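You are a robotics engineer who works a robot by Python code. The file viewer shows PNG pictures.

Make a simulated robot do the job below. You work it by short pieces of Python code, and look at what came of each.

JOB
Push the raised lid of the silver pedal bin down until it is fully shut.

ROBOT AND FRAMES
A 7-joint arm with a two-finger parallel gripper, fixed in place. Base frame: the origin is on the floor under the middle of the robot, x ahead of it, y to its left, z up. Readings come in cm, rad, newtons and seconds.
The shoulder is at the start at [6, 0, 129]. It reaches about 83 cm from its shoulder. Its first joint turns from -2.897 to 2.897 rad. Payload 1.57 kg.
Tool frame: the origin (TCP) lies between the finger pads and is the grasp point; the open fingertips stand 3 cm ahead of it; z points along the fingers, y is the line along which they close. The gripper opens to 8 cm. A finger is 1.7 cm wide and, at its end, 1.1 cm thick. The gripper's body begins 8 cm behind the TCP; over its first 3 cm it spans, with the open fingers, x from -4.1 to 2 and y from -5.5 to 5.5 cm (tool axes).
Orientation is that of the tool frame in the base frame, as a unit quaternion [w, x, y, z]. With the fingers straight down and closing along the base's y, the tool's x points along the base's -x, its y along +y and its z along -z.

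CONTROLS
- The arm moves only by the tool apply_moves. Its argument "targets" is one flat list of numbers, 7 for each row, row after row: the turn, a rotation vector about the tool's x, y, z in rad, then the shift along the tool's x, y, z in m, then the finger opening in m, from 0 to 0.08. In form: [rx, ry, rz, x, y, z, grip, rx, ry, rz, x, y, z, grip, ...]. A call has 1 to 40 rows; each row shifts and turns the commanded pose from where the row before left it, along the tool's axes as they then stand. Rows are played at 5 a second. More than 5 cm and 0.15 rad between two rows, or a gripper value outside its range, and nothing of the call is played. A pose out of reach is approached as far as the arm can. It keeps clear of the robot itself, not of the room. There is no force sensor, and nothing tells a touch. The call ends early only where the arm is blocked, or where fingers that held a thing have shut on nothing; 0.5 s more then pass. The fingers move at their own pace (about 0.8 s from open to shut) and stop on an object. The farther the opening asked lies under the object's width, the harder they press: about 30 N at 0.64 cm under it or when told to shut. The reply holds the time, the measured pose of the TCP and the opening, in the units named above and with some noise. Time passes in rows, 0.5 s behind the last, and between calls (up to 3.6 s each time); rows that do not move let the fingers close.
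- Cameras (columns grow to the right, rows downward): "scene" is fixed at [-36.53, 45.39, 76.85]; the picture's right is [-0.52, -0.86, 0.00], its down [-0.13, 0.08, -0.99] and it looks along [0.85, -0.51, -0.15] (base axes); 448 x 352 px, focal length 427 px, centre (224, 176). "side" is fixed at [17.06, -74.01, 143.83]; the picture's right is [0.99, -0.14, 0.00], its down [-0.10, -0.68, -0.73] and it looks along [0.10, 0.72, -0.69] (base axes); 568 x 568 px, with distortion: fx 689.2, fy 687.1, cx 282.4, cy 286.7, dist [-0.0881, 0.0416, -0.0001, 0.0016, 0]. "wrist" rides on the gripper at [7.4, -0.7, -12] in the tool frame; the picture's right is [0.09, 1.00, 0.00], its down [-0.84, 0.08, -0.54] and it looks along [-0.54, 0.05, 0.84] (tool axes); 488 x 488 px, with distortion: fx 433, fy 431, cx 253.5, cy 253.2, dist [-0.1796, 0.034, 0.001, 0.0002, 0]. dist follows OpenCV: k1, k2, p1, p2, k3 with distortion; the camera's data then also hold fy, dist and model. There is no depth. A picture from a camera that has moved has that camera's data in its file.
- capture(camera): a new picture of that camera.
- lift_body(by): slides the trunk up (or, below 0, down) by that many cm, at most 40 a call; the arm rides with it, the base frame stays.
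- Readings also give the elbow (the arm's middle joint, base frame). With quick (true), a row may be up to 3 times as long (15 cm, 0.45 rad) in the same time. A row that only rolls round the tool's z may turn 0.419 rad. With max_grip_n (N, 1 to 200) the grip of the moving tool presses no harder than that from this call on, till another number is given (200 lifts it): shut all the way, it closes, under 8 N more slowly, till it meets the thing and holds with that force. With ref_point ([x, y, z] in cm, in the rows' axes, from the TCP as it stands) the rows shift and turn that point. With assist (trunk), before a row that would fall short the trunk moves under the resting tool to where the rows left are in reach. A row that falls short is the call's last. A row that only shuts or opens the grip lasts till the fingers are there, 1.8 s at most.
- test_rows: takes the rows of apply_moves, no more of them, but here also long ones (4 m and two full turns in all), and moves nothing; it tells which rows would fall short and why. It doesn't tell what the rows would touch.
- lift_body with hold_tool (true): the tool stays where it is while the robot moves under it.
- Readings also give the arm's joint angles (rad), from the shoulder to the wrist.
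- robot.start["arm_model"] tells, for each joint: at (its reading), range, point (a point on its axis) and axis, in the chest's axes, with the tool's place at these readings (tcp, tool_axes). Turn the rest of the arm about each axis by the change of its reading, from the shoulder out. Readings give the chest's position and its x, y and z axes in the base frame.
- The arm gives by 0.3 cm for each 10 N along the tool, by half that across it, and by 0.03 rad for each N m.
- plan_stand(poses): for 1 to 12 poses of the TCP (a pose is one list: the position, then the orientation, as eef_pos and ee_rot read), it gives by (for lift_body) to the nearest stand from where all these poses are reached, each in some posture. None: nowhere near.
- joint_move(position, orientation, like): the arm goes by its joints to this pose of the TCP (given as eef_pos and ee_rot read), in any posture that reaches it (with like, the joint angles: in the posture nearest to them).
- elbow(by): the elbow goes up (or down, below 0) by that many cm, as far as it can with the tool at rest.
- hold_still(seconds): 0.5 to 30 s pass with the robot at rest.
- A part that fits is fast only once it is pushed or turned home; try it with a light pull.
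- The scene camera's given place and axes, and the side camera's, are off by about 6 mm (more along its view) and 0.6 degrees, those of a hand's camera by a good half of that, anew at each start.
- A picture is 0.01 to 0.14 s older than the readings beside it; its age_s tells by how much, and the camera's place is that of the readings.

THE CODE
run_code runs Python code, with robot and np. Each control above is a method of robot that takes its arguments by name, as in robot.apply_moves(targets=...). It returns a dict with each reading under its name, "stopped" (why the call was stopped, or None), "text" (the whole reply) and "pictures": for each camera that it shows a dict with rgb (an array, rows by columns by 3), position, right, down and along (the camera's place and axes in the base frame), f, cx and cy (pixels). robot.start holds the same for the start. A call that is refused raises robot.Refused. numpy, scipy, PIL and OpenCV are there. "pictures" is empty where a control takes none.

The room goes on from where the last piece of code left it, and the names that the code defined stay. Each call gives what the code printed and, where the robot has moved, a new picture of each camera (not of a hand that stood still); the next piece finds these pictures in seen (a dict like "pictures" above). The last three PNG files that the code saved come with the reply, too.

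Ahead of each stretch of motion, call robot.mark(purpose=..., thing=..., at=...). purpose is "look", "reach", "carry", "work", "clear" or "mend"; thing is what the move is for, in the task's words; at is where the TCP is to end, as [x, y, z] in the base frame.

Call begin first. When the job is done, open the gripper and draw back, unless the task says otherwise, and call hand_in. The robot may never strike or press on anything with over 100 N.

Request:
begin()

```text
The code runs in /workdir/runs/start0.
t: 0.0
eef_pos: [44.67, 6.66, 87.77]
ee_rot: [0.0, 0.0, 1.0, 0.0]
grip_width: 8.0
joint angles: [-0.225, 0.262, 0.065, 1.731, -0.017, -1.991, 0.157]
elbow: [16.55, 2.06, 100.81]
trunk travel left (down, up): [-66.5, 32.5]
chest position: [-0.09, -0.03, 129.0]
chest axes: [[1.0, 0.0002, 0.0], [-0.0002, 1.0, 0.0], [0.0, 0.0, 1.0]]
at 0 s; pictures: scene, wrist, side
```

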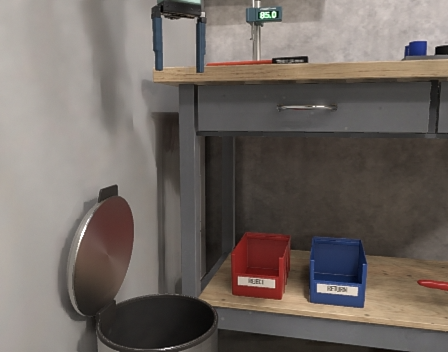

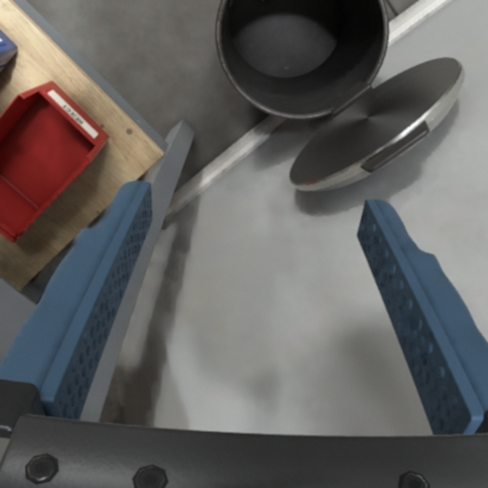

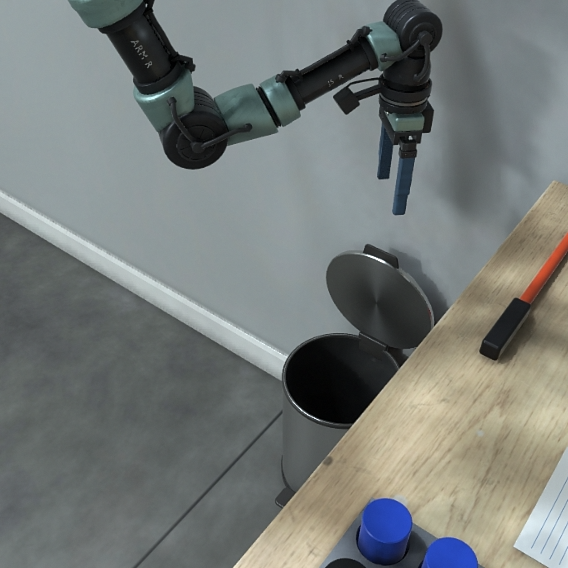

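```python
from PIL import Image
import cv2
S=robot.start
print(S.keys())
for k,v in S.items():
    if k not in('pictures',): print(k,v)
for n,p in S['pictures'].items():
    print(n,{k:v for k,v in p.items() if k!='rgb'})
def crop(p,box,s,name):
    im=Image.fromarray(p['rgb']).crop(box)
    im=im.resize((im.width*s,im.height*s),Image.BICUBIC); im.save(name)
P=S['pictures']
crop(P['scene'],(50,170,250,352),5,'a.png')
crop(P['side'],(260,225,460,525),4,'b.png')
crop(P['wrist'],(200,0,488,220),4,'c.png')
```

```text
dict_keys(['stopped', 'text', 't', 'eef_pos', 'ee_rot', 'grip_width', 'joint angles', 'elbow', 'trunk travel left (down, up)', 'chest position', 'chest axes', 'pictures', 'arm_model'])
stopped None
text t: 0.0
eef_pos: [44.67, 6.66, 87.77]
ee_rot: [0.0, 0.0, 1.0, 0.0]
grip_width: 8.0
joint angles: [-0.225, 0.262, 0.065, 1.731, -0.017, -1.991, 0.157]
elbow: [16.55, 2.06, 100.81]
trunk travel left (down, up): [-66.5, 32.5]
chest position: [-0.09, -0.03, 129.0]
chest axes: [[1.0, 0.0002, 0.0], [-0.0002, 1.0, 0.0], [0.0, 0.0, 1.0]]
t 0.0
eef_pos [44.67, 6.66, 87.77]
ee_rot [0.0, 0.0, 1.0, 0.0]
grip_width 8.0
joint angles [-0.225, 0.262, 0.065, 1.731, -0.017, -1.991, 0.157]
elbow [16.55, 2.06, 100.81]
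trunk travel left (down, up) [-66.5, 32.5]
chest position [-0.09, -0.03, 129.0]
chest axes [[1.0, 0.0002, 0.0], [-0.0002, 1.0, 0.0], [0.0, 0.0, 1.0]]
arm_model {'at': [-0.22585, 0.2611, 0.0644, 1.73067, -0.01815, -1.99125, 0.15621], 'range': [[-2.86234, 2.86234], [-1.15192, 2.16421], [-2.56563, 2.56563], [0.03491, 2.56563], [-2.86234, 2.86234], [-2.00713, 2.00713], [-3.00197, 3.00197]], 'point': [[6.0, 0.0, 9.0], [6.0, 0.0, 0.0], [8.26, 0.52, -8.7], [16.43, 2.2, -28.2], [26.3, 3.81, -27.05], [44.7, 6.7, -18.72], [44.7, 6.7, -25.72]], 'axis': [[0.0, 0.0, -1.0], [0.2239, -0.9746, 0.0], [0.2516, 0.0578, -0.9661], [0.1629, -0.9865, -0.0166], [0.9018, 0.142, 0.4081], [0.1556, -0.9878, -0.0001], [-0.0001, 0.0, -1.0]], 'slides': [False, False, False, False, False, False, False], 'tcp': [44.69, 6.71, -41.22], 'tool_axes': [[-1.0, 0.0, 0.0001], [0.0, 1.0, 0.0], [-0.0001, 0.0, -1.0]]}
scene {'position': array([-36.53,  45.39,  76.85]), 'right': array([-0.5159, -0.8566,  0.    ]), 'down': array([-0.127 ,  0.0765, -0.9889]), 'along': array([ 0.8472, -0.5102, -0.1483]), 'f': 426.9, 'cx': 224.0, 'cy': 176.0, 'age_s': 0.105}
wrist {'position': array([37.37,  5.94, 99.83]), 'right': array([-9.190e-02,  9.957e-01,  2.000e-04]), 'down': array([0.8365, 0.077 , 0.5424]), 'along': array([ 0.5401,  0.0499, -0.8401]), 'f': 433.0, 'cx': 253.5, 'cy': 253.2, 'fy': 431.0, 'dist': array([-0.1796,  0.034 ,  0.001 ,  0.0002,  0.    ]), 'model': 'radial', 'age_s': 0.097}
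side {'position': array([ 17.06, -74.01, 143.83]), 'right': array([ 0.9904, -0.1383,  0.    ]), 'down': array([-0.095 , -0.6803, -0.7268]), 'along': array([ 0.1005,  0.7198, -0.6869]), 'f': 689.2, 'cx': 282.4, 'cy': 286.7, 'fy': 687.1, 'dist': array([-0.0881,  0.0416, -0.0001,  0.0016,  0.    ]), 'model': 'radial', 'age_s': 0.093}
at 0 s; pictures: a.png, b.png, c.png
```

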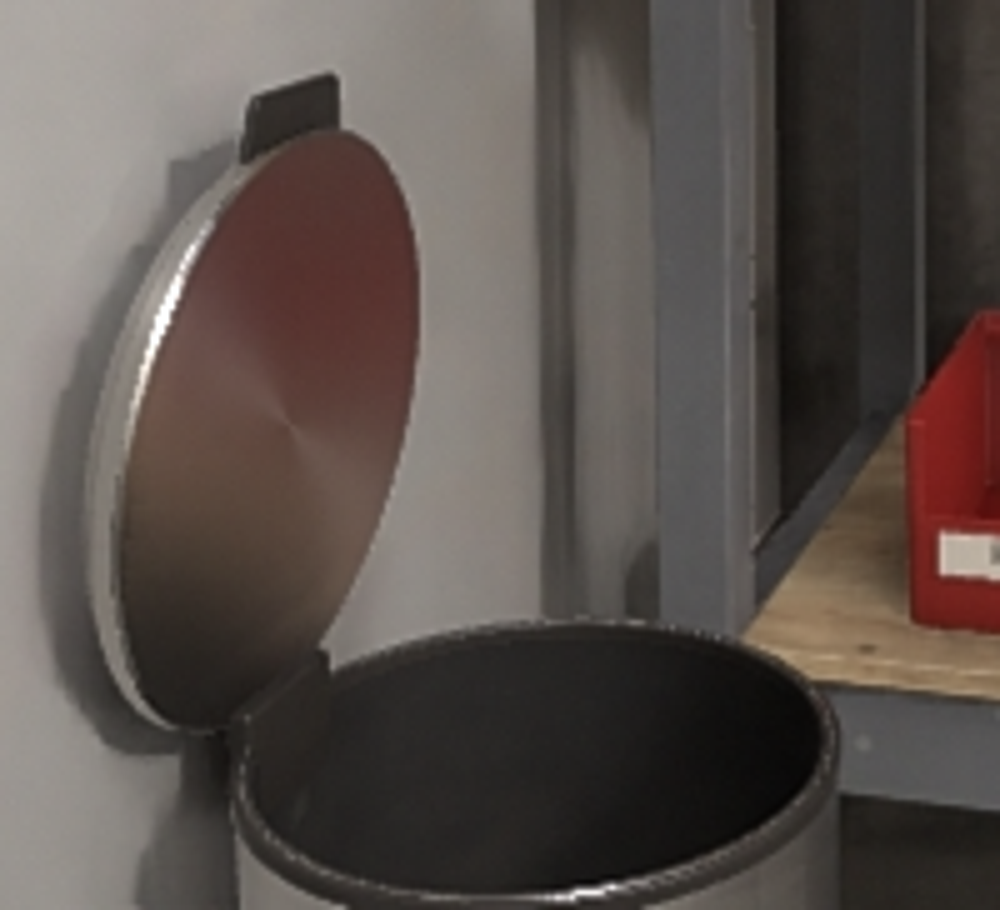

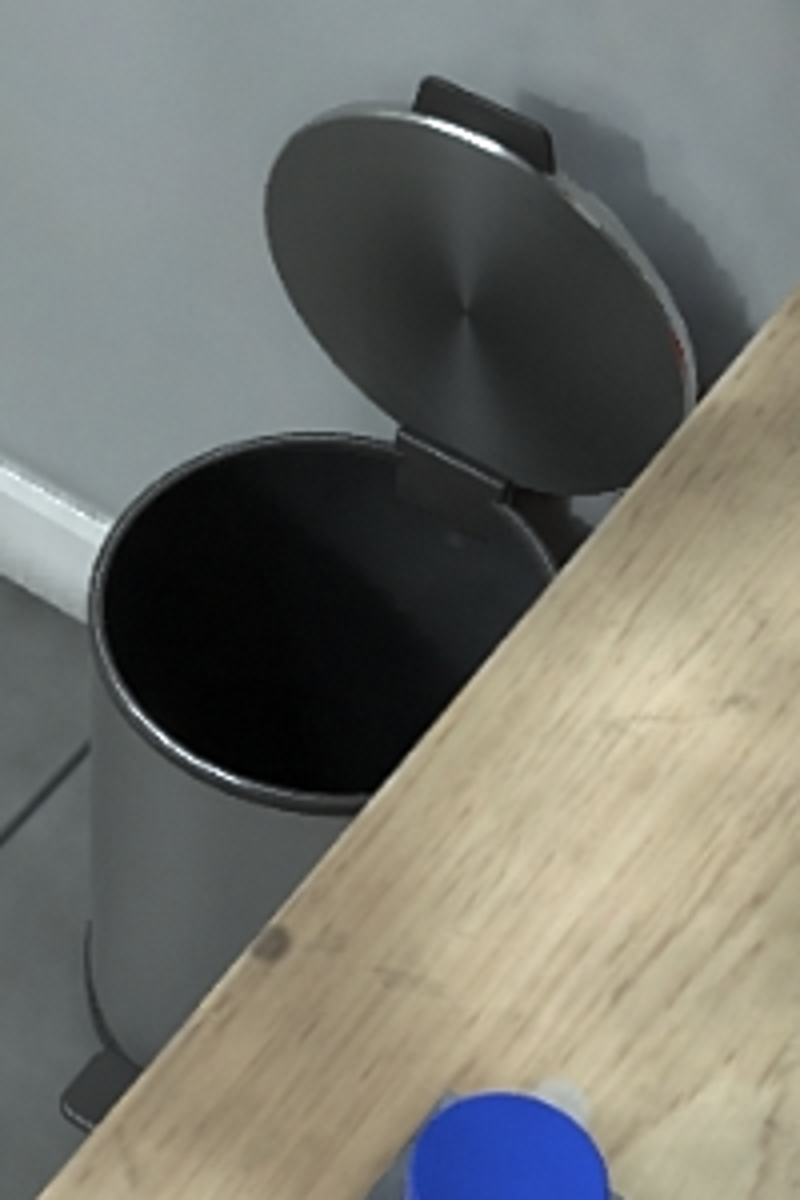

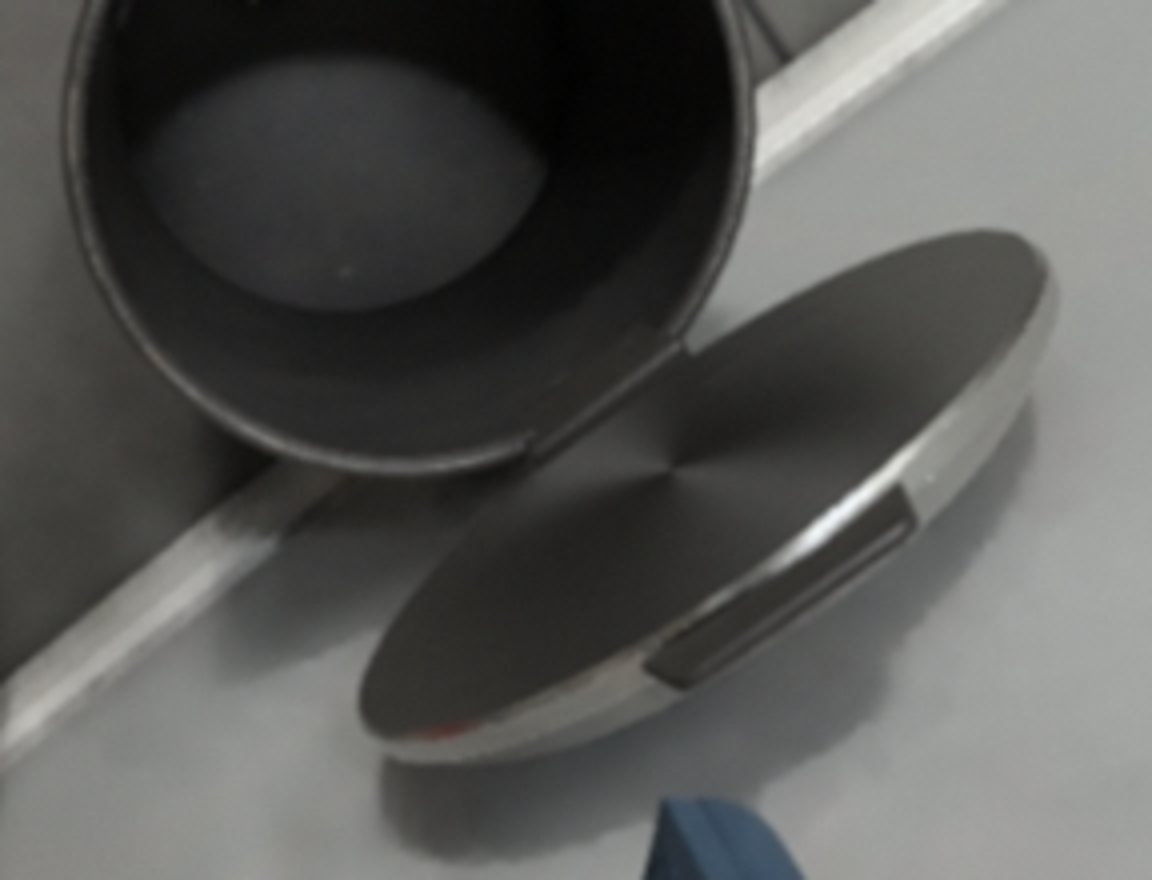

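```python
np.set_printoptions(precision=3,suppress=True)
def ray(p,uv):
    K=np.array([[p['f'],0,p['cx']],[0,p.get('fy',p['f']),p['cy']],[0,0,1]])
    d=np.array(p.get('dist',np.zeros(5)),float)
    x=cv2.undistortPointsIter(np.array([[uv]],float),K,d,None,None,(3,100,1e-9))[0,0]
    v=p['right']*x[0]+p['down']*x[1]+p['along']
    return np.array(p['position']),v/np.linalg.norm(v)
def proj(p,X):
    X=np.atleast_2d(X)-p['position']
    c=np.stack([X@p['right'],X@p['down'],X@p['along']],1)
    K=np.array([[p['f'],0,p['cx']],[0,p.get('fy',p['f']),p['cy']],[0,0,1]])
    d=np.array(p.get('dist',np.zeros(5)),float)
    return cv2.projectPoints(c,np.zeros(3),np.zeros(3),K,d)[0][:,0]
def tri(obs):
    A=np.zeros((3,3));b=np.zeros(3)
    for p,uv in obs:
        o,v=ray(p,uv);M=np.eye(3)-np.outer(v,v);A+=M;b+=M@o
    X=np.linalg.solve(A,b)
    return X,[np.round(proj(p,X)[0]-uv,1) for p,uv in obs]
def onz(p,uv,z):
    o,v=ray(p,uv);return o+v*(z-o[2])/v[2]
sc=lambda x,y:(P['scene'],(50+x/5,170+y/5))
sd=lambda x,y:(P['side'],(260+x/4,225+y/4))
wr=lambda x,y:(P['wrist'],(200+x/4,y/4))
pts={'centre':[sc(293,428),sd(465,313),wr(672,470)],
'tabL':[sc(252,97),sd(425,77),wr(908,518)],
'tabR':[sc(335,73),sd(548,128),wr(692,675)],
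'tabLb':[sc(248,160),sd(413,110),wr(900,484)],
'tabRb':[sc(340,128),sd(552,175),wr(645,665)],
'hL':[sc(245,715),sd(400,428),wr(683,340)],
'hR':[sc(325,650),sd(503,487),wr(533,440)]}
for k,o in pts.items(): print(k,*tri(o))
print('bench corner',*tri([(P['scene'],(153,70)),(P['side'],(555,181))]))
for uv in [(0,213),(140,296),(280,379)]: print('skirt floor',onz(P['side'],uv,0))
crop(P['scene'],(120,0,330,150),5,'a.png')
crop(P['wrist'],(0,0,488,488),2,'c.png')
crop(P['side'],(0,0,568,568),2,'b.png')
```

```text
centre [49.86  21.368 46.531] [array([1.5, 1.9]), array([ 1.9, -3.1]), array([-0.7, -2. ])]
tabL [46.856 23.078 61.158] [array([2.6, 2.9]), array([ 1.5, -4.1]), array([ 0.2, -1.4])]
tabR [51.444 18.571 61.175] [array([1.3, 2.1]), array([ 0.6, -3.7]), array([-2.1, -0.7])]
tabLb [46.583 23.537 58.771] [array([2. , 2.6]), array([ 1.5, -4.1]), array([-1.2, -2. ])]
tabRb [52.053 18.186 58.625] [array([1.7, 2.3]), array([ 1.8, -4. ]), array([-1.1, -2.4])]
hL [47.903 24.218 35.207] [array([2.4, 2.1]), array([ 1.1, -2.8]), array([-0. ,  0.1])]
hR [52.393 19.398 35.106] [array([2.7, 2.1]), array([ 1.1, -2.9]), array([0.3, 0.5])]
bench corner [68.213  3.11  87.014] [array([1.1, 1.7]), array([ 0.4, -3.3])]
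skirt floor [-54.41  127.558   0.   ]
skirt floor [-4.903 78.588  0.   ]
skirt floor [32.5   41.237  0.   ]
at 0 s; pictures: a.png, c.png, b.png
```

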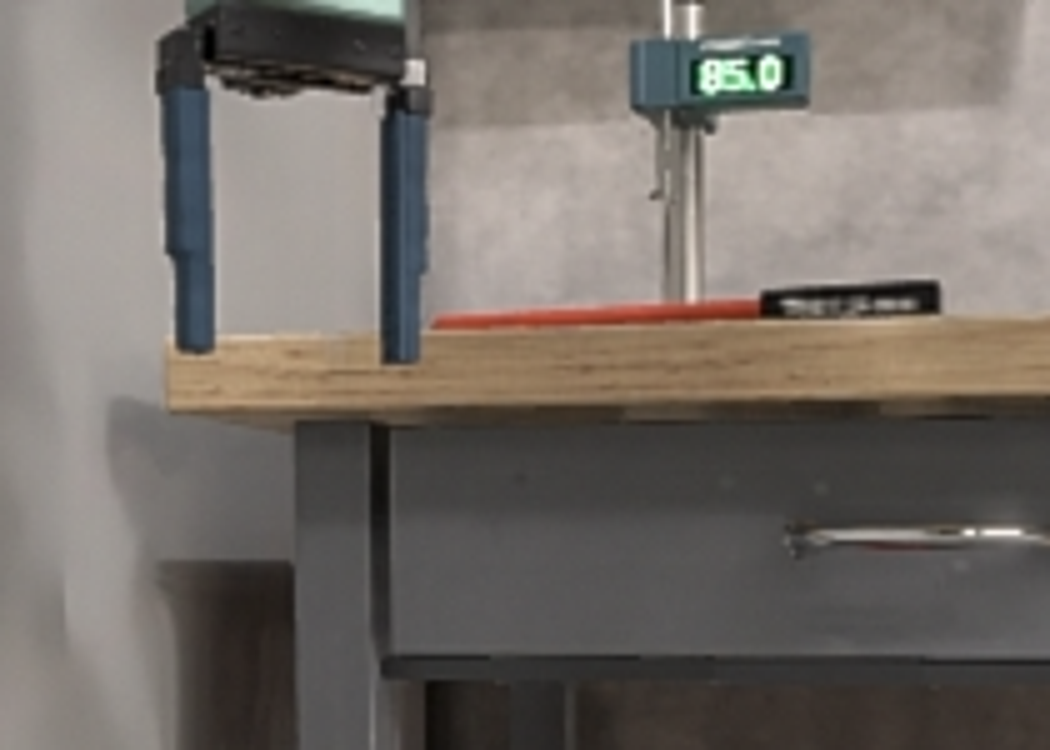

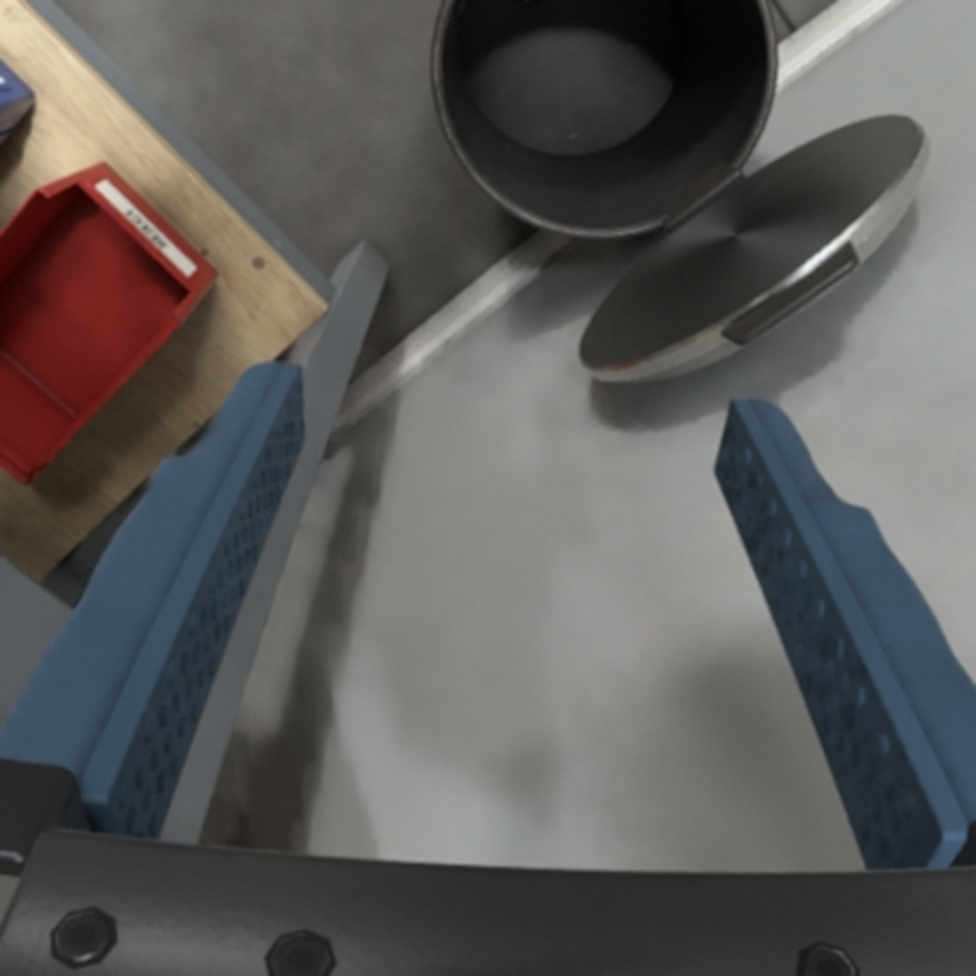

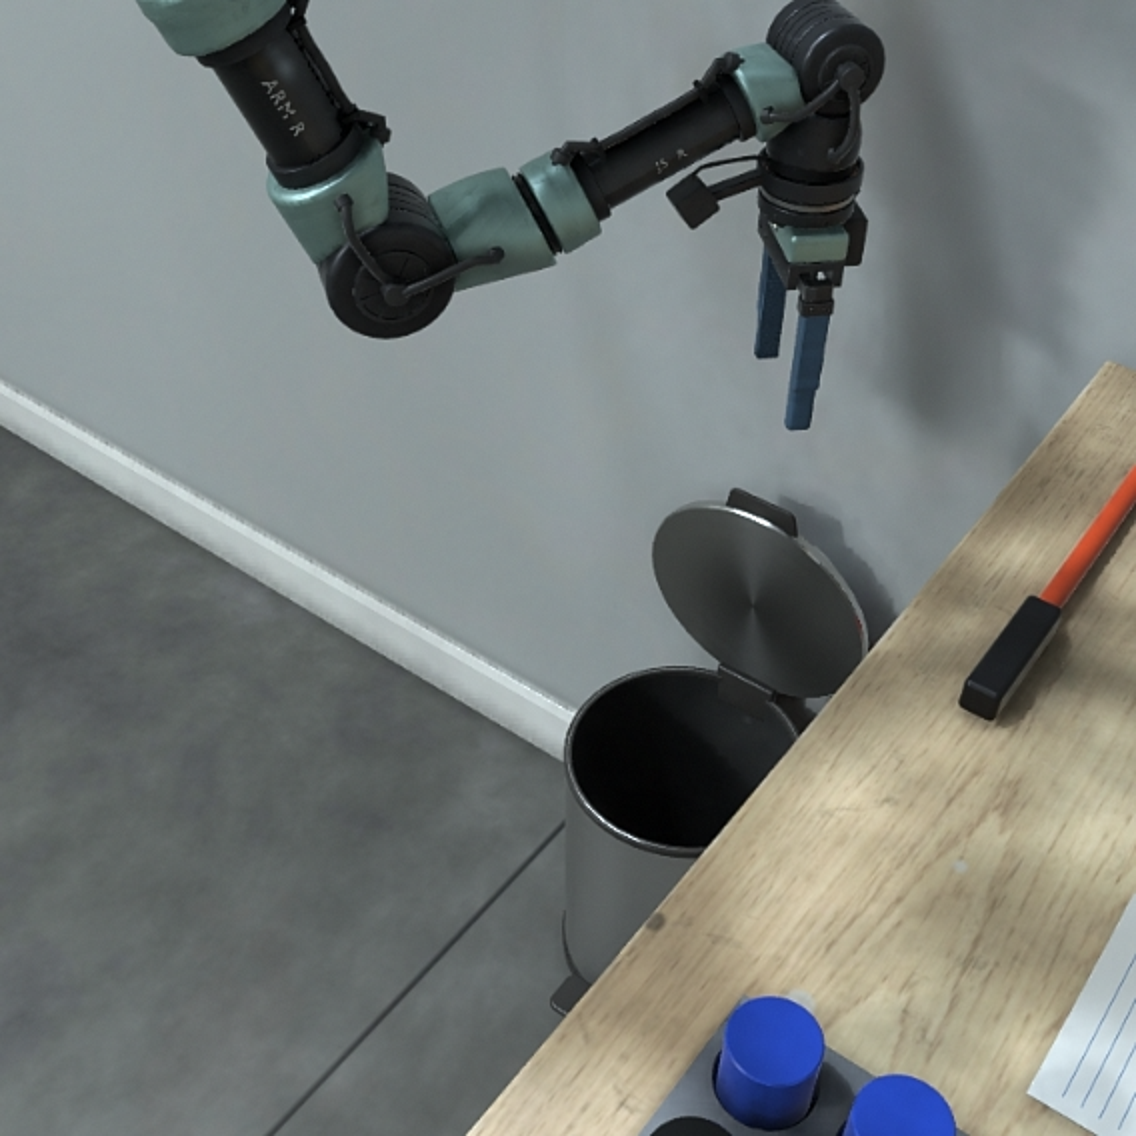

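```python
crop(P['side'],(320,70,450,230),7,'a.png')
crop(P['wrist'],(140,90,310,250),6,'b.png')
crop(P['side'],(170,290,310,420),7,'c.png')
tcp=np.array(S['eef_pos'])
for s in (1,-1):
    X=tcp+[0,s*4.55,-3]
    print(proj(P['scene'],X),proj(P['side'],X))
    for dx in(-.85,.85): print('w',proj(P['wrist'],tcp+[dx,s*4,-3]))
```

```text
[[160.698  71.809]] [[384.497 171.143]]
w [[360.411 190.757]]
w [[351.397 228.846]]
[[201.073  73.889]] [[400.186 206.553]]
w [[150.61  172.991]]
w [[151.729 212.795]]
at 0 s; pictures: a.png, b.png, c.png
```

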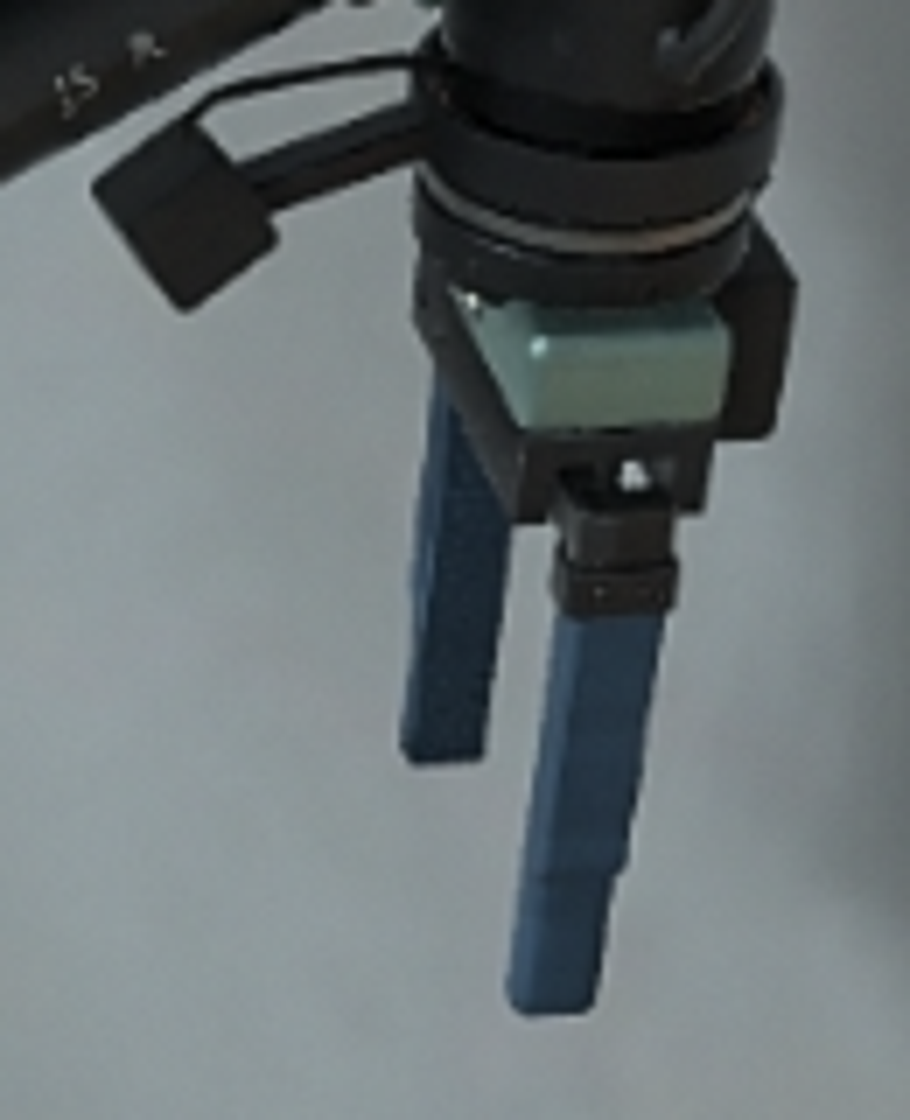

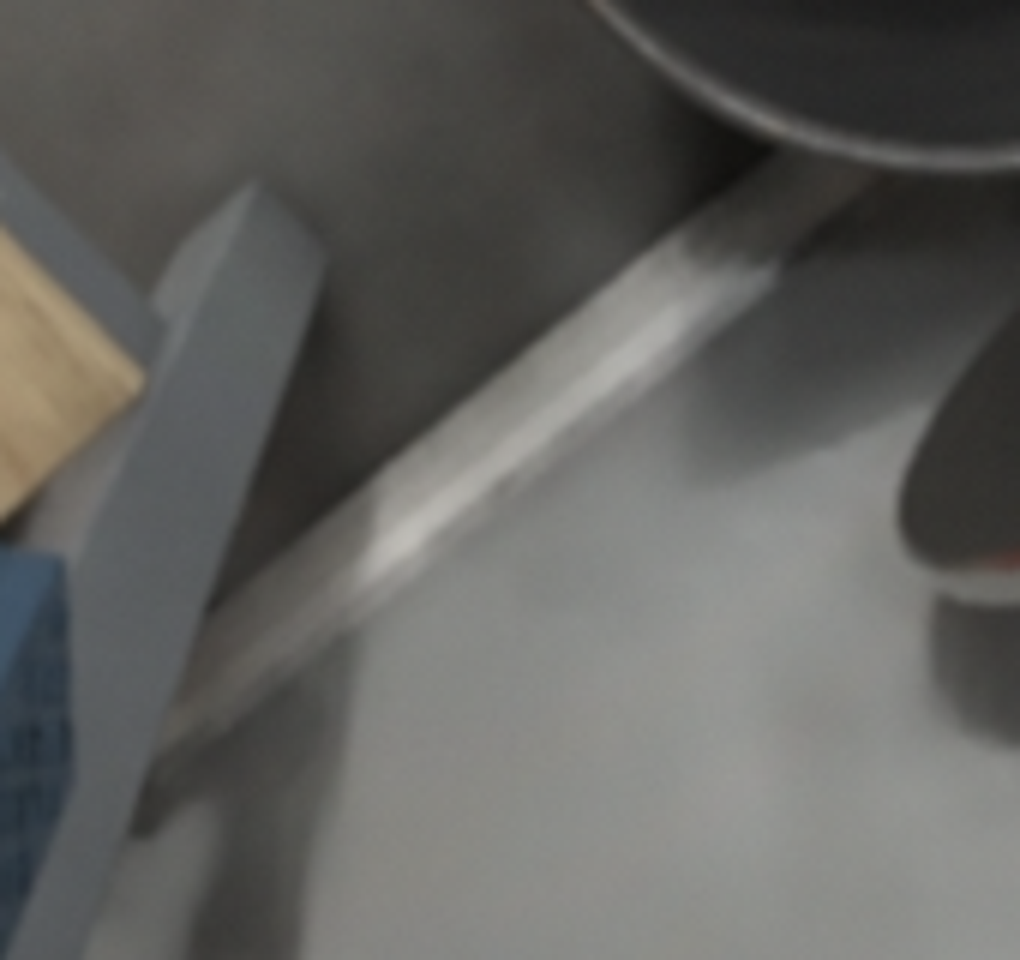

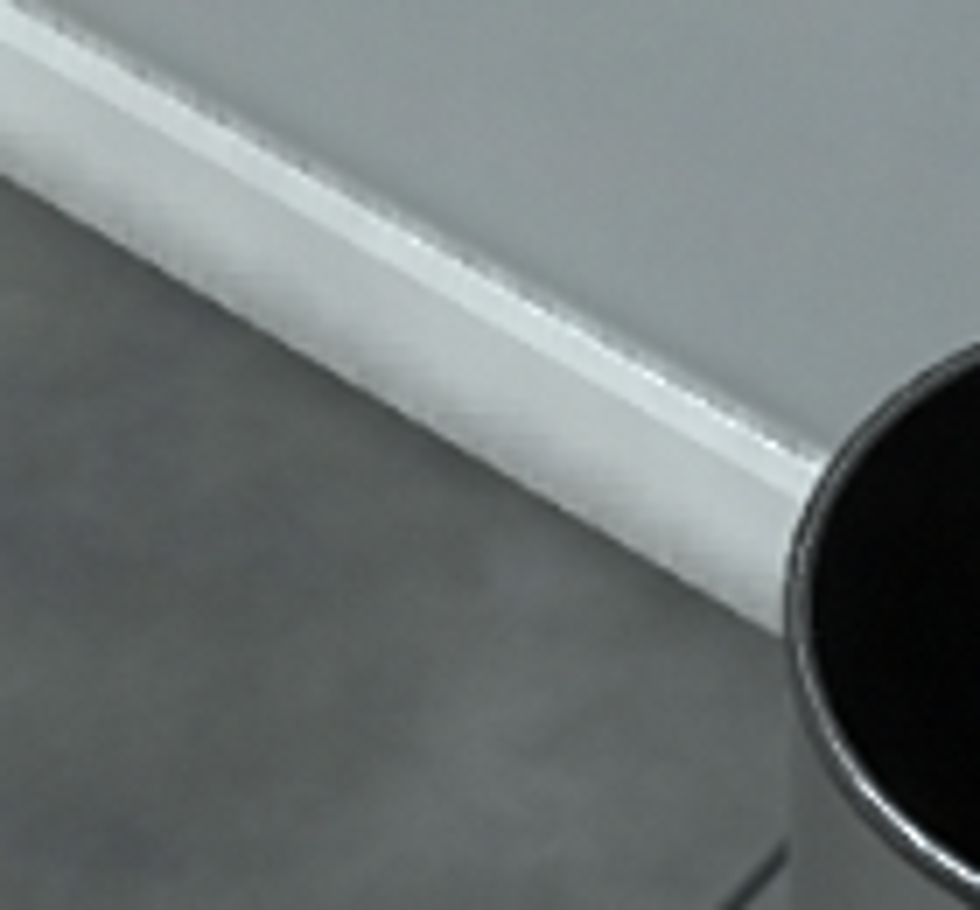

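```python
from scipy.optimize import least_squares
from scipy.spatial.transform import Rotation as R
names=['scene','side','wrist']
def adj(p,d):
    q=dict(p);r=R.from_rotvec(d[:3])
    for k in('right','down','along'):q[k]=r.apply(p[k])
    q['position']=np.array(p['position'])+d[3:];return q
known=[('side',tcp+[0,4,-3],(383.7,179)),('side',tcp+[0,-5.1,-3],(399,215)),
('scene',tcp+[0,4.55,-3],(159.2,70.4)),('scene',tcp+[0,-4.55,-3],(200.2,72.6)),
('wrist',tcp+[-.85,4,-3],(366,200)),('wrist',tcp+[.85,4,-3],(357.5,235.5)),('wrist',tcp+[-.85,-4,-3],(150.5,182.5)),('wrist',tcp+[.85,-4,-3],(152.5,220))]
floorL=[('side',(170,315)),('side',(170+780/7,290+635/7)),('side',(0,213)),('wrist',(175,90+607/6)),('wrist',(270,90+148/6)),('wrist',(200+757/4,23)),('wrist',(200+878/4,0))]
topL=[('side',(170+30/7,290)),('side',(170+820/7,290+452/7)),('wrist',(200,90+622/6)),('wrist',(140+775/6,90+285/6)),('wrist',(200+755/4,190/4)),('wrist',(200+1005/4,0))]
rim=[('scene',sc(*a)[1]) for a in[(240,790),(300,852),(450,892),(600,890),(760,840),(832,745),(780,668),(600,622),(450,638)]]+\
[('side',sd(*a)[1]) for a in[(310,436),(200,462),(120,530),(95,610),(125,700),(185,758),(270,795),(350,802),(545,560)]]+\
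[('wrist',wr(*a)[1]) for a in[(85,30),(72,150),(105,290),(200,405),(330,462),(450,463),(715,280),(745,150),(730,30)]]
keys=list(pts)
def res(x):
    C={n:adj(P[n],x[6*i:6*i+6]) for i,n in enumerate(names)}
    r=[]
    for i,n in enumerate(names):
        s=.6 if n=='wrist' else 1
        r+=list(x[6*i:6*i+3]/(.007*s))+list(x[6*i+3:6*i+6]/(.5*s))
    for n,X,uv in known:r+=list((proj(C[n],X)[0]-uv)/(2.5 if n=='wrist' else 1))
    for j,k in enumerate(keys):
        for n,(p,uv) in zip(names,pts[k]): r+=list((proj(C[n],x[26+3*j:29+3*j])[0]-uv)/(.4 if k=='centre' else 1))
    a,d0,d1,h=x[18:22];nn=np.array([np.cos(a),np.sin(a),0])
    for n,uv in floorL:r.append((onz(C[n],uv,0)@nn-d0)/.3)
    for n,uv in topL:r.append((onz(C[n],uv,h)@nn-d1)/.3)
    cx,cy,cz,rr=x[22:26]
    for n,uv in rim:r.append((np.linalg.norm(onz(C[n],uv,cz)[:2]-[cx,cy])-rr)/.2)
    return np.array(r)
x0=np.r_[np.zeros(18),np.pi/4,52,54,8,42,13,34,11.5,np.concatenate([tri(pts[k])[0] for k in keys])]
so=least_squares(res,x0);x=so.x
sdv=np.sqrt(np.diag(np.linalg.inv(so.jac.T@so.jac)))
print(so.cost,len(so.fun));print(x[:18].reshape(3,6));print('wall',x[18:22],sdv[18:22]);print('rim',x[22:26],sdv[22:26])
C={n:adj(P[n],x[6*i:6*i+6]) for i,n in enumerate(names)}
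a=x[18];N=np.array([np.cos(a),np.sin(a),0]);W=np.array([np.sin(a),-np.cos(a),0]);Z=np.array([0,0,1.])
B=np.stack([N,W,Z])
print('rim',B@x[22:25])
for j,k in enumerate(keys):print(k,x[26+3*j:29+3*j],B@x[26+3*j:29+3*j],sdv[26+3*j:29+3*j])
bc=tri([(C['scene'],(153,67.5)),(C['side'],(555,181))]);print('bench',bc,B@bc[0],B@onz(C['side'],(234,568),bc[0][2]))
xba=x.copy()
```

```text
21.62013094365551 116
[[-0.007 -0.003 -0.002  0.176 -0.233 -0.692]
 [ 0.001 -0.002  0.001  0.2    0.299  0.559]
 [ 0.003  0.001 -0.001 -0.125 -0.153 -0.374]]
wall [ 0.787 52.914 54.651  9.57 ] [0.004 0.293 0.399 0.703]
rim [41.996 13.373 34.273 11.981] [0.189 0.172 0.245 0.058]
rim [39.118 20.306 34.273]
centre [49.758 21.246 46.921] [50.173 20.247 46.921] [0.148 0.148 0.201]
tabL [46.756 22.855 61.398] [49.194 16.984 61.398] [0.138 0.16  0.217]
tabR [51.222 18.494 61.452] [49.257 23.226 61.452] [0.149 0.148 0.224]
tabLb [46.505 23.397 59.045] [49.4   16.424 59.045] [0.143 0.164 0.222]
tabRb [51.927 18.085 58.927] [49.465 24.014 58.927] [0.157 0.151 0.232]
hL [47.717 24.044 35.694] [50.714 16.825 35.694] [0.214 0.208 0.301]
hR [52.145 19.234 35.618] [50.433 23.357 35.618] [0.222 0.203 0.311]
bench (array([68.176,  2.949, 87.796]), [array([0.4, 0.7]), array([ 0.1, -1.3])]) [50.215 46.208 87.796] [-22.188  45.824  87.796]
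at 0 s; pictures: none, as the robot has not moved
```

```python
W0=20.2
def ori(t):
    t=np.radians(t);z=-np.cos(t)*Z+np.sin(t)*N;y=-W
    return R.from_matrix(np.stack([np.cross(y,z),y,z],1))
def tip_pose(n,z,t,L=3.0):
    r=ori(t);return (n*N+W0*W+z*Z-L*r.as_matrix()[:,2],r)
def q(r):
    v=r.as_quat();return [v[3],v[0],v[1],v[2]]
def rows(start,poses,grips):
    out=[];p,r=start
    for (p2,r2),g in zip(poses,grips):
        out+=list((r.inv()*r2).as_rotvec())+list(r.inv().apply(p2-p)/100)+[g];p,r=p2,r2
    return [float(v) for v in out]
def line(a,b,n,ease=True):
    rv=(a[1].inv()*b[1]).as_rotvec();o=[]
    for i in range(1,n+1):
        s=i/n
        if ease:s=s*s*(3-2*s)
        o.append((a[0]+(b[0]-a[0])*s,a[1]*R.from_rotvec(rv*s)))
    return o
ks=[tip_pose(50.6,64.2,20),tip_pose(52.4,59.2,20),tip_pose(37,52,18),tip_pose(30,35.5,10)]
print(robot.plan_stand(poses=[[float(v) for v in list(p)+q(r)] for p,r in ks])['text'])
for p,r in ks:
    wc=p-22.5*r.as_matrix()[:,2];print(p,np.linalg.norm(wc-[6,0,109]))
cur=(tcp.copy(),R.from_quat([0,1,0,0]))
up=[(p+20*Z,r) for p,r in ks]
print(robot.test_rows(targets=rows(cur,up,[0]*4))['text'])
```

```text
by: -30.0
[49.302 20.854 67.019] 45.88705850271615
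[50.573 22.129 62.019] 49.777057626541584
[39.772 11.291 54.853] 44.11448568256799
[35.117  6.621 38.454] 55.23582318916594
every row is in reach
at 0 s; pictures: scene, wrist, side
```

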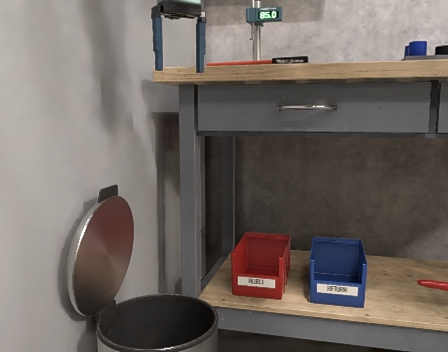

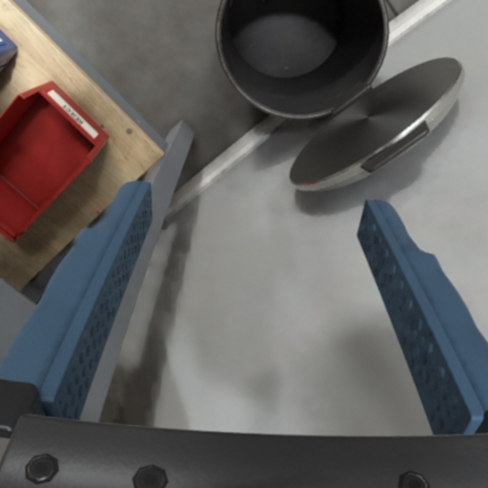

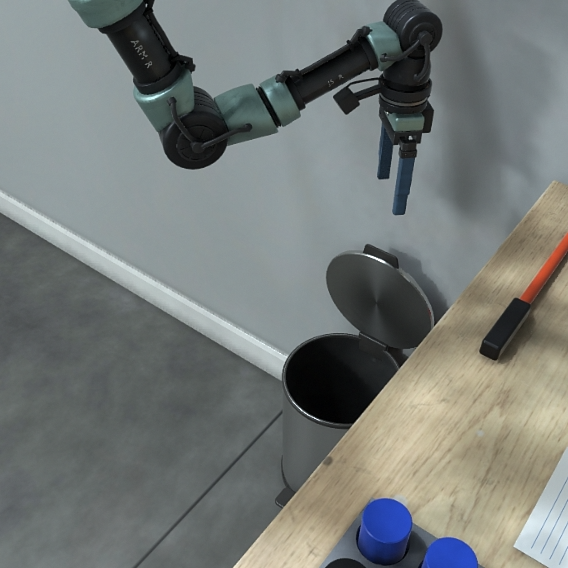

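```python
def meas(o):
    w=o['ee_rot'];return (np.array(o['eef_pos']),R.from_quat([w[1],w[2],w[3],w[0]]))
pre=ks[0]
robot.mark(purpose='reach',thing='raised lid of the silver pedal bin',at=[float(v) for v in pre[0]])
o=robot.lift_body(by=-20);print(o['text'])
cur=meas(o)
if not o['stopped'] and abs(cur[0][2]-67.8)<1:
    ps=line(cur,pre,10)
    o=robot.apply_moves(targets=rows(cur,ps,[.065,.05,.035,.02]+[0]*6));print(o['text']);cur=pre
    print(pre[0],np.array(q(pre[1])))
```

```text
t: 2.9
eef_pos: [44.7, 6.71, 67.86]
ee_rot: [0.0, 0.0, 1.0, 0.0]
grip_width: 8.0
joint angles: [-0.225, 0.262, 0.063, 1.731, -0.017, -1.993, 0.157]
elbow: [16.65, 2.32, 80.85]
trunk travel left (down, up): [-46.5, 52.5]
chest position: [-0.0, -0.05, 109.08]
chest axes: [[1.0, 0.0, 0.0001], [0.0, 1.0, 0.0], [-0.0001, 0.0, 1.0]]
t: 5.4
eef_pos: [49.32, 20.78, 66.99]
ee_rot: [0.16, -0.379, 0.909, 0.066]
grip_width: 0.0
joint angles: [-0.314, 0.293, -0.091, 1.613, 0.154, -1.578, -0.361]
elbow: [16.87, 4.02, 81.4]
joints allow a turn about the tool's z of: [3.491, -2.793]
trunk travel left (down, up): [-46.5, 52.5]
chest position: [0.01, -0.05, 109.08]
chest axes: [[1.0, 0.0, 0.0001], [0.0, 1.0, 0.0], [-0.0001, 0.0, 1.0]]
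[49.302 20.854 67.019] [ 0.16  -0.378  0.91   0.067]
at 5 s; pictures: scene, wrist, side
```

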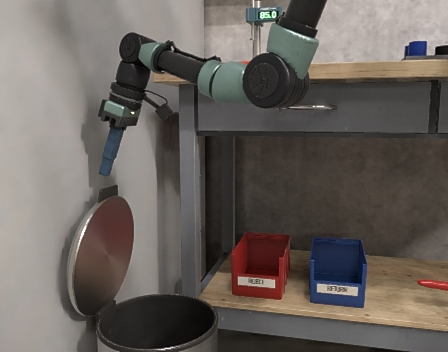

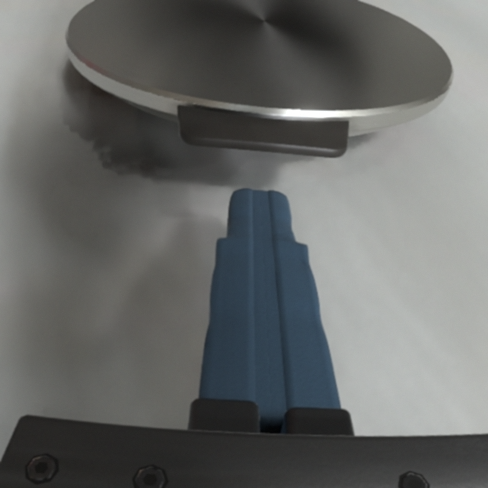

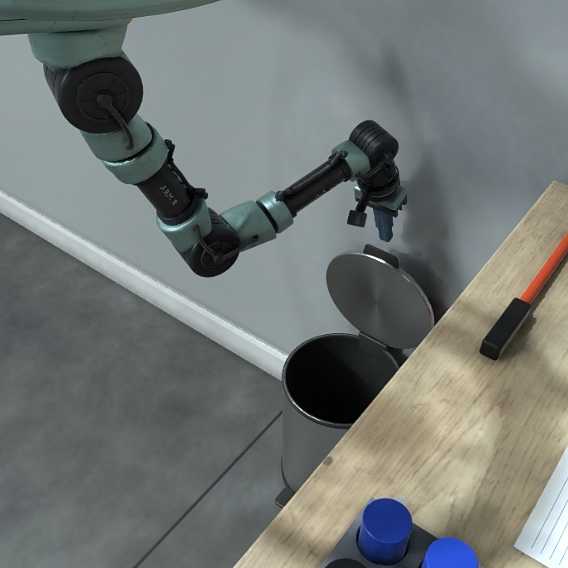

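```python
r0=R.from_quat([0,1,0,0])
def cal(seen,o):
    D={n:adj(seen[n],xba[6*i:6*i+6]) for i,n in enumerate(names[:2])}
    rr=meas(o)[1]*r0.inv()
    D['wrist']=adj(seen['wrist'],np.r_[rr.apply(xba[12:15]),rr.apply(xba[15:18])]);return D
D=cal(seen,o);D1=D
def over(p,Xs,box,s,name):
    im=np.array(Image.fromarray(p['rgb']).crop(box).resize(((box[2]-box[0])*s,(box[3]-box[1])*s),Image.BICUBIC))
    for u,v in proj(p,np.array(Xs)):cv2.circle(im,(int((u-box[0])*s),int((v-box[1])*s)),3,(0,255,0),-1)
    Image.fromarray(im).save(name)
p,r=meas(o)
Xs=[xba[26+3*j:29+3*j] for j in range(len(keys))]+[p+r.apply([a,b,3]) for a in(-.85,.85) for b in(-1.1,1.1)]
over(D['scene'],Xs,(50,140,170,330),6,'a.png');over(D['side'],Xs,(315,200,450,360),6,'b.png');over(D['wrist'],Xs,(40,0,470,250),3,'c.png')
```

```text
at 5 s; pictures: a.png, b.png, c.png
```

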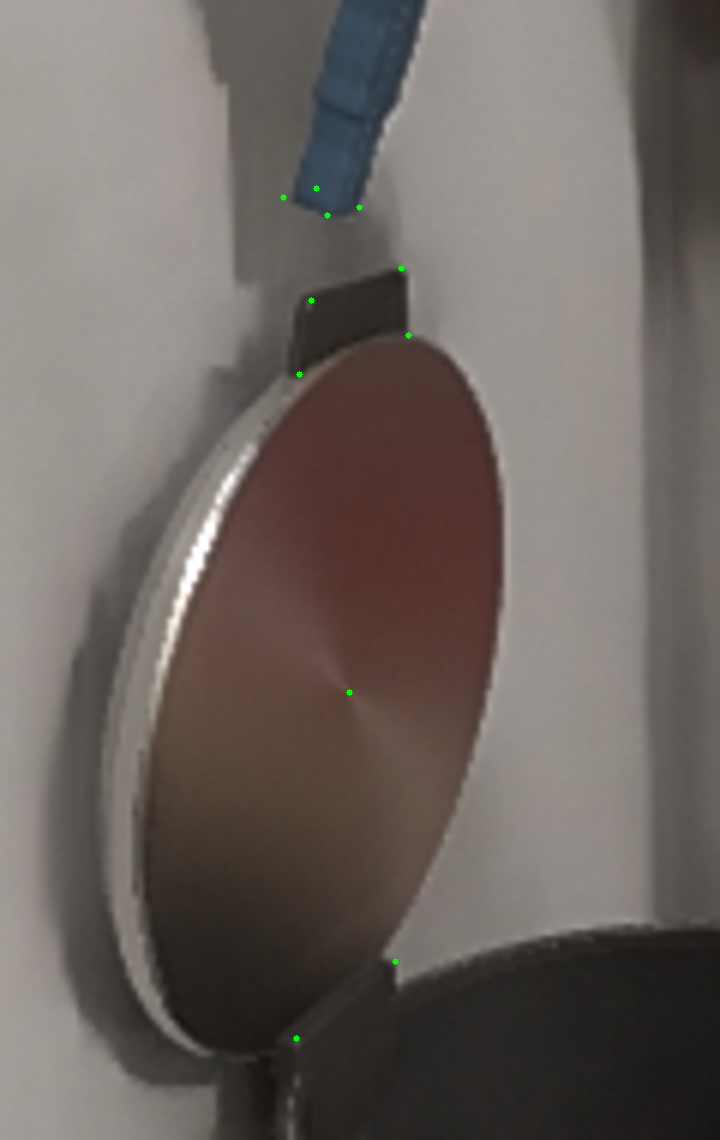

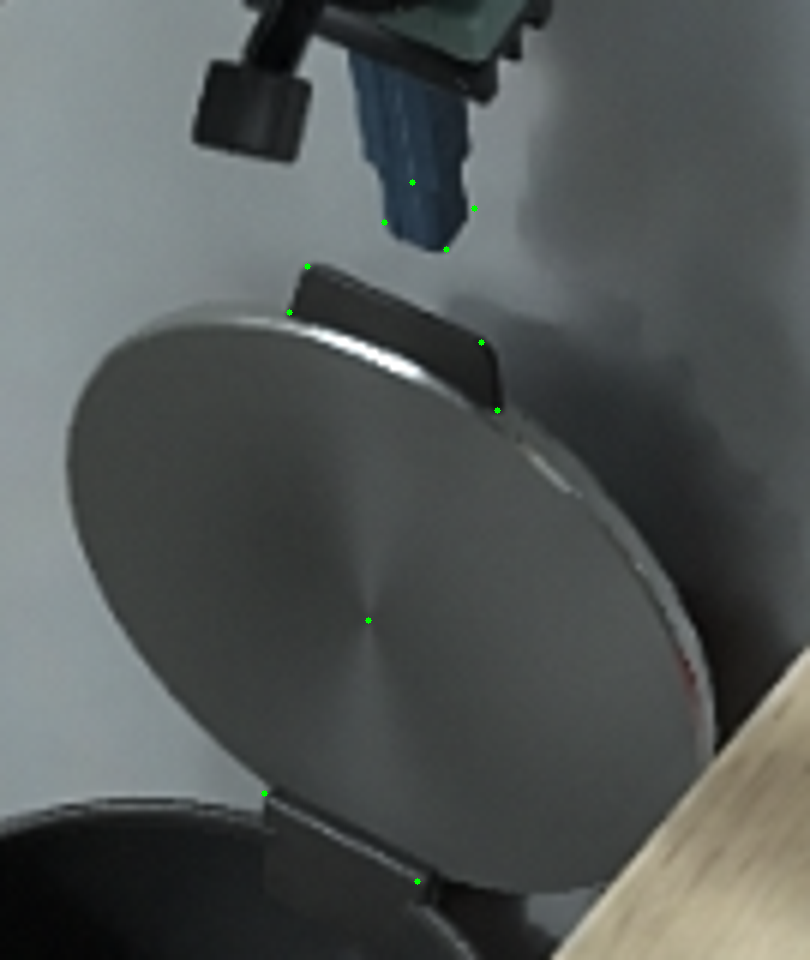

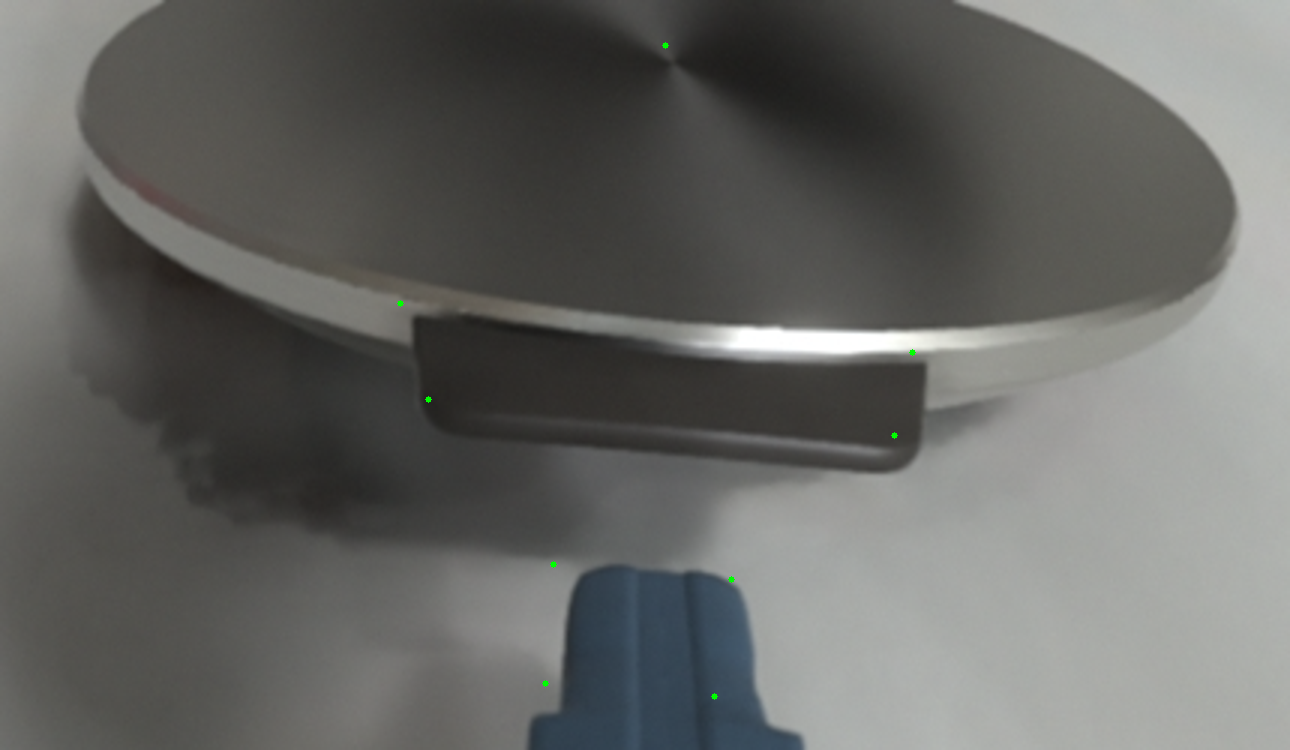

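```python
H=np.array([51.4,34.6])
def arc(phi,dh=0):
    t=np.interp(phi,[0,70,85],[10,20,20]);s=np.interp(phi,[62,85],[22.2,24.4])
    h=1.5+.85*np.sin(np.radians(phi+t))+np.interp(phi,[72,85],[0,.7])+dh
    f=np.radians(phi);v=H+s*np.array([-np.cos(f),np.sin(f)])+h*np.array([np.sin(f),np.cos(f)])
    return tip_pose(v[0],v[1],t)
a0=arc(85);print(B@(a0[0]+3*a0[1].as_matrix()[:,2]))
ps=line(cur,a0,5)+[arc(f) for f in[83.5,81.5,79,76,73,70,66.5,63,59.5,56,52.5,49.5,48]]
robot.mark(purpose='work',thing='raised lid of the silver pedal bin',at=[float(v) for v in ps[-1][0]])
o=robot.apply_moves(targets=rows(cur,ps,[0]*len(ps)));print(o['text']);cur=ps[-1];print(cur[0])
```

```text
[52.283 20.2   59.17 ]
t: 9.3
eef_pos: [40.64, 12.18, 55.39]
ee_rot: [0.136, -0.379, 0.914, 0.056]
grip_width: 0.0
joint angles: [-0.216, -0.068, -0.026, 1.676, 0.154, -1.354, -0.559]
elbow: [6.85, 0.32, 79.01]
joints allow a turn about the tool's z of: [3.491, -2.443]
trunk travel left (down, up): [-46.5, 52.5]
chest position: [0.01, -0.05, 109.08]
chest axes: [[1.0, 0.0, 0.0001], [0.0, 1.0, 0.0], [-0.0001, 0.0, 1.0]]
[40.682 12.204 55.487]
at 9 s; pictures: scene, wrist, side
```

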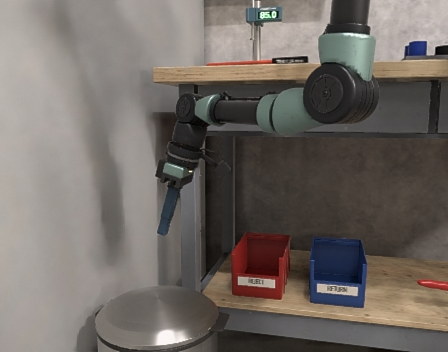

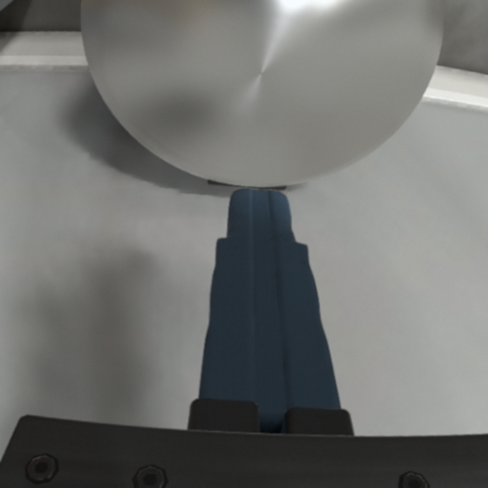

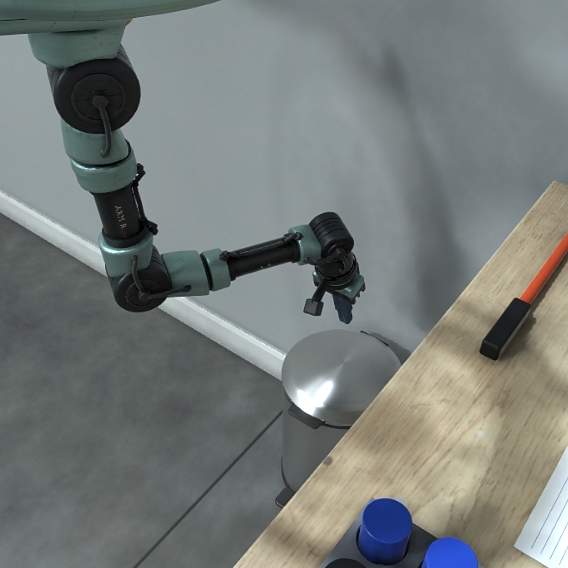

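```python
def avg(n,k=4):
    ps=[robot.capture(camera=n)['pictures'][n] for _ in range(k)]
    p=dict(ps[-1]);p['rgb']=np.mean([a['rgb'].astype(float) for a in ps],0).astype(np.uint8);return p
now={n:avg(n) for n in names}
D=cal(now,o)
def closed(X,ang=85):
    n,w,z=B@X;v=np.array([n,z])-H;f=np.radians(85)
    s=v@[-np.cos(f),np.sin(f)];h=v@[np.sin(f),np.cos(f)];f=np.radians(85-ang)
    v=H+s*np.array([-np.cos(f),np.sin(f)])+h*np.array([np.sin(f),np.cos(f)])
    return v[0]*N+w*W+v[1]*Z
Xs=[closed(xba[26+3*j:29+3*j]+.15*N) for j in range(1,5)];print([B@X for X in Xs])
over(D['scene'],Xs,(85,272,245,352),8,'a.png');crop(P['scene'],(85,272,245,352),8,'b.png');over(D['side'],Xs,(265,320,415,450),8,'c.png')
```

```text
[array([24.524, 16.984, 34.887]), array([24.476, 23.226, 34.955]), array([26.886, 16.424, 34.888]), array([27.01 , 24.014, 34.942])]
at 9 s; pictures: a.png, b.png, c.png
```

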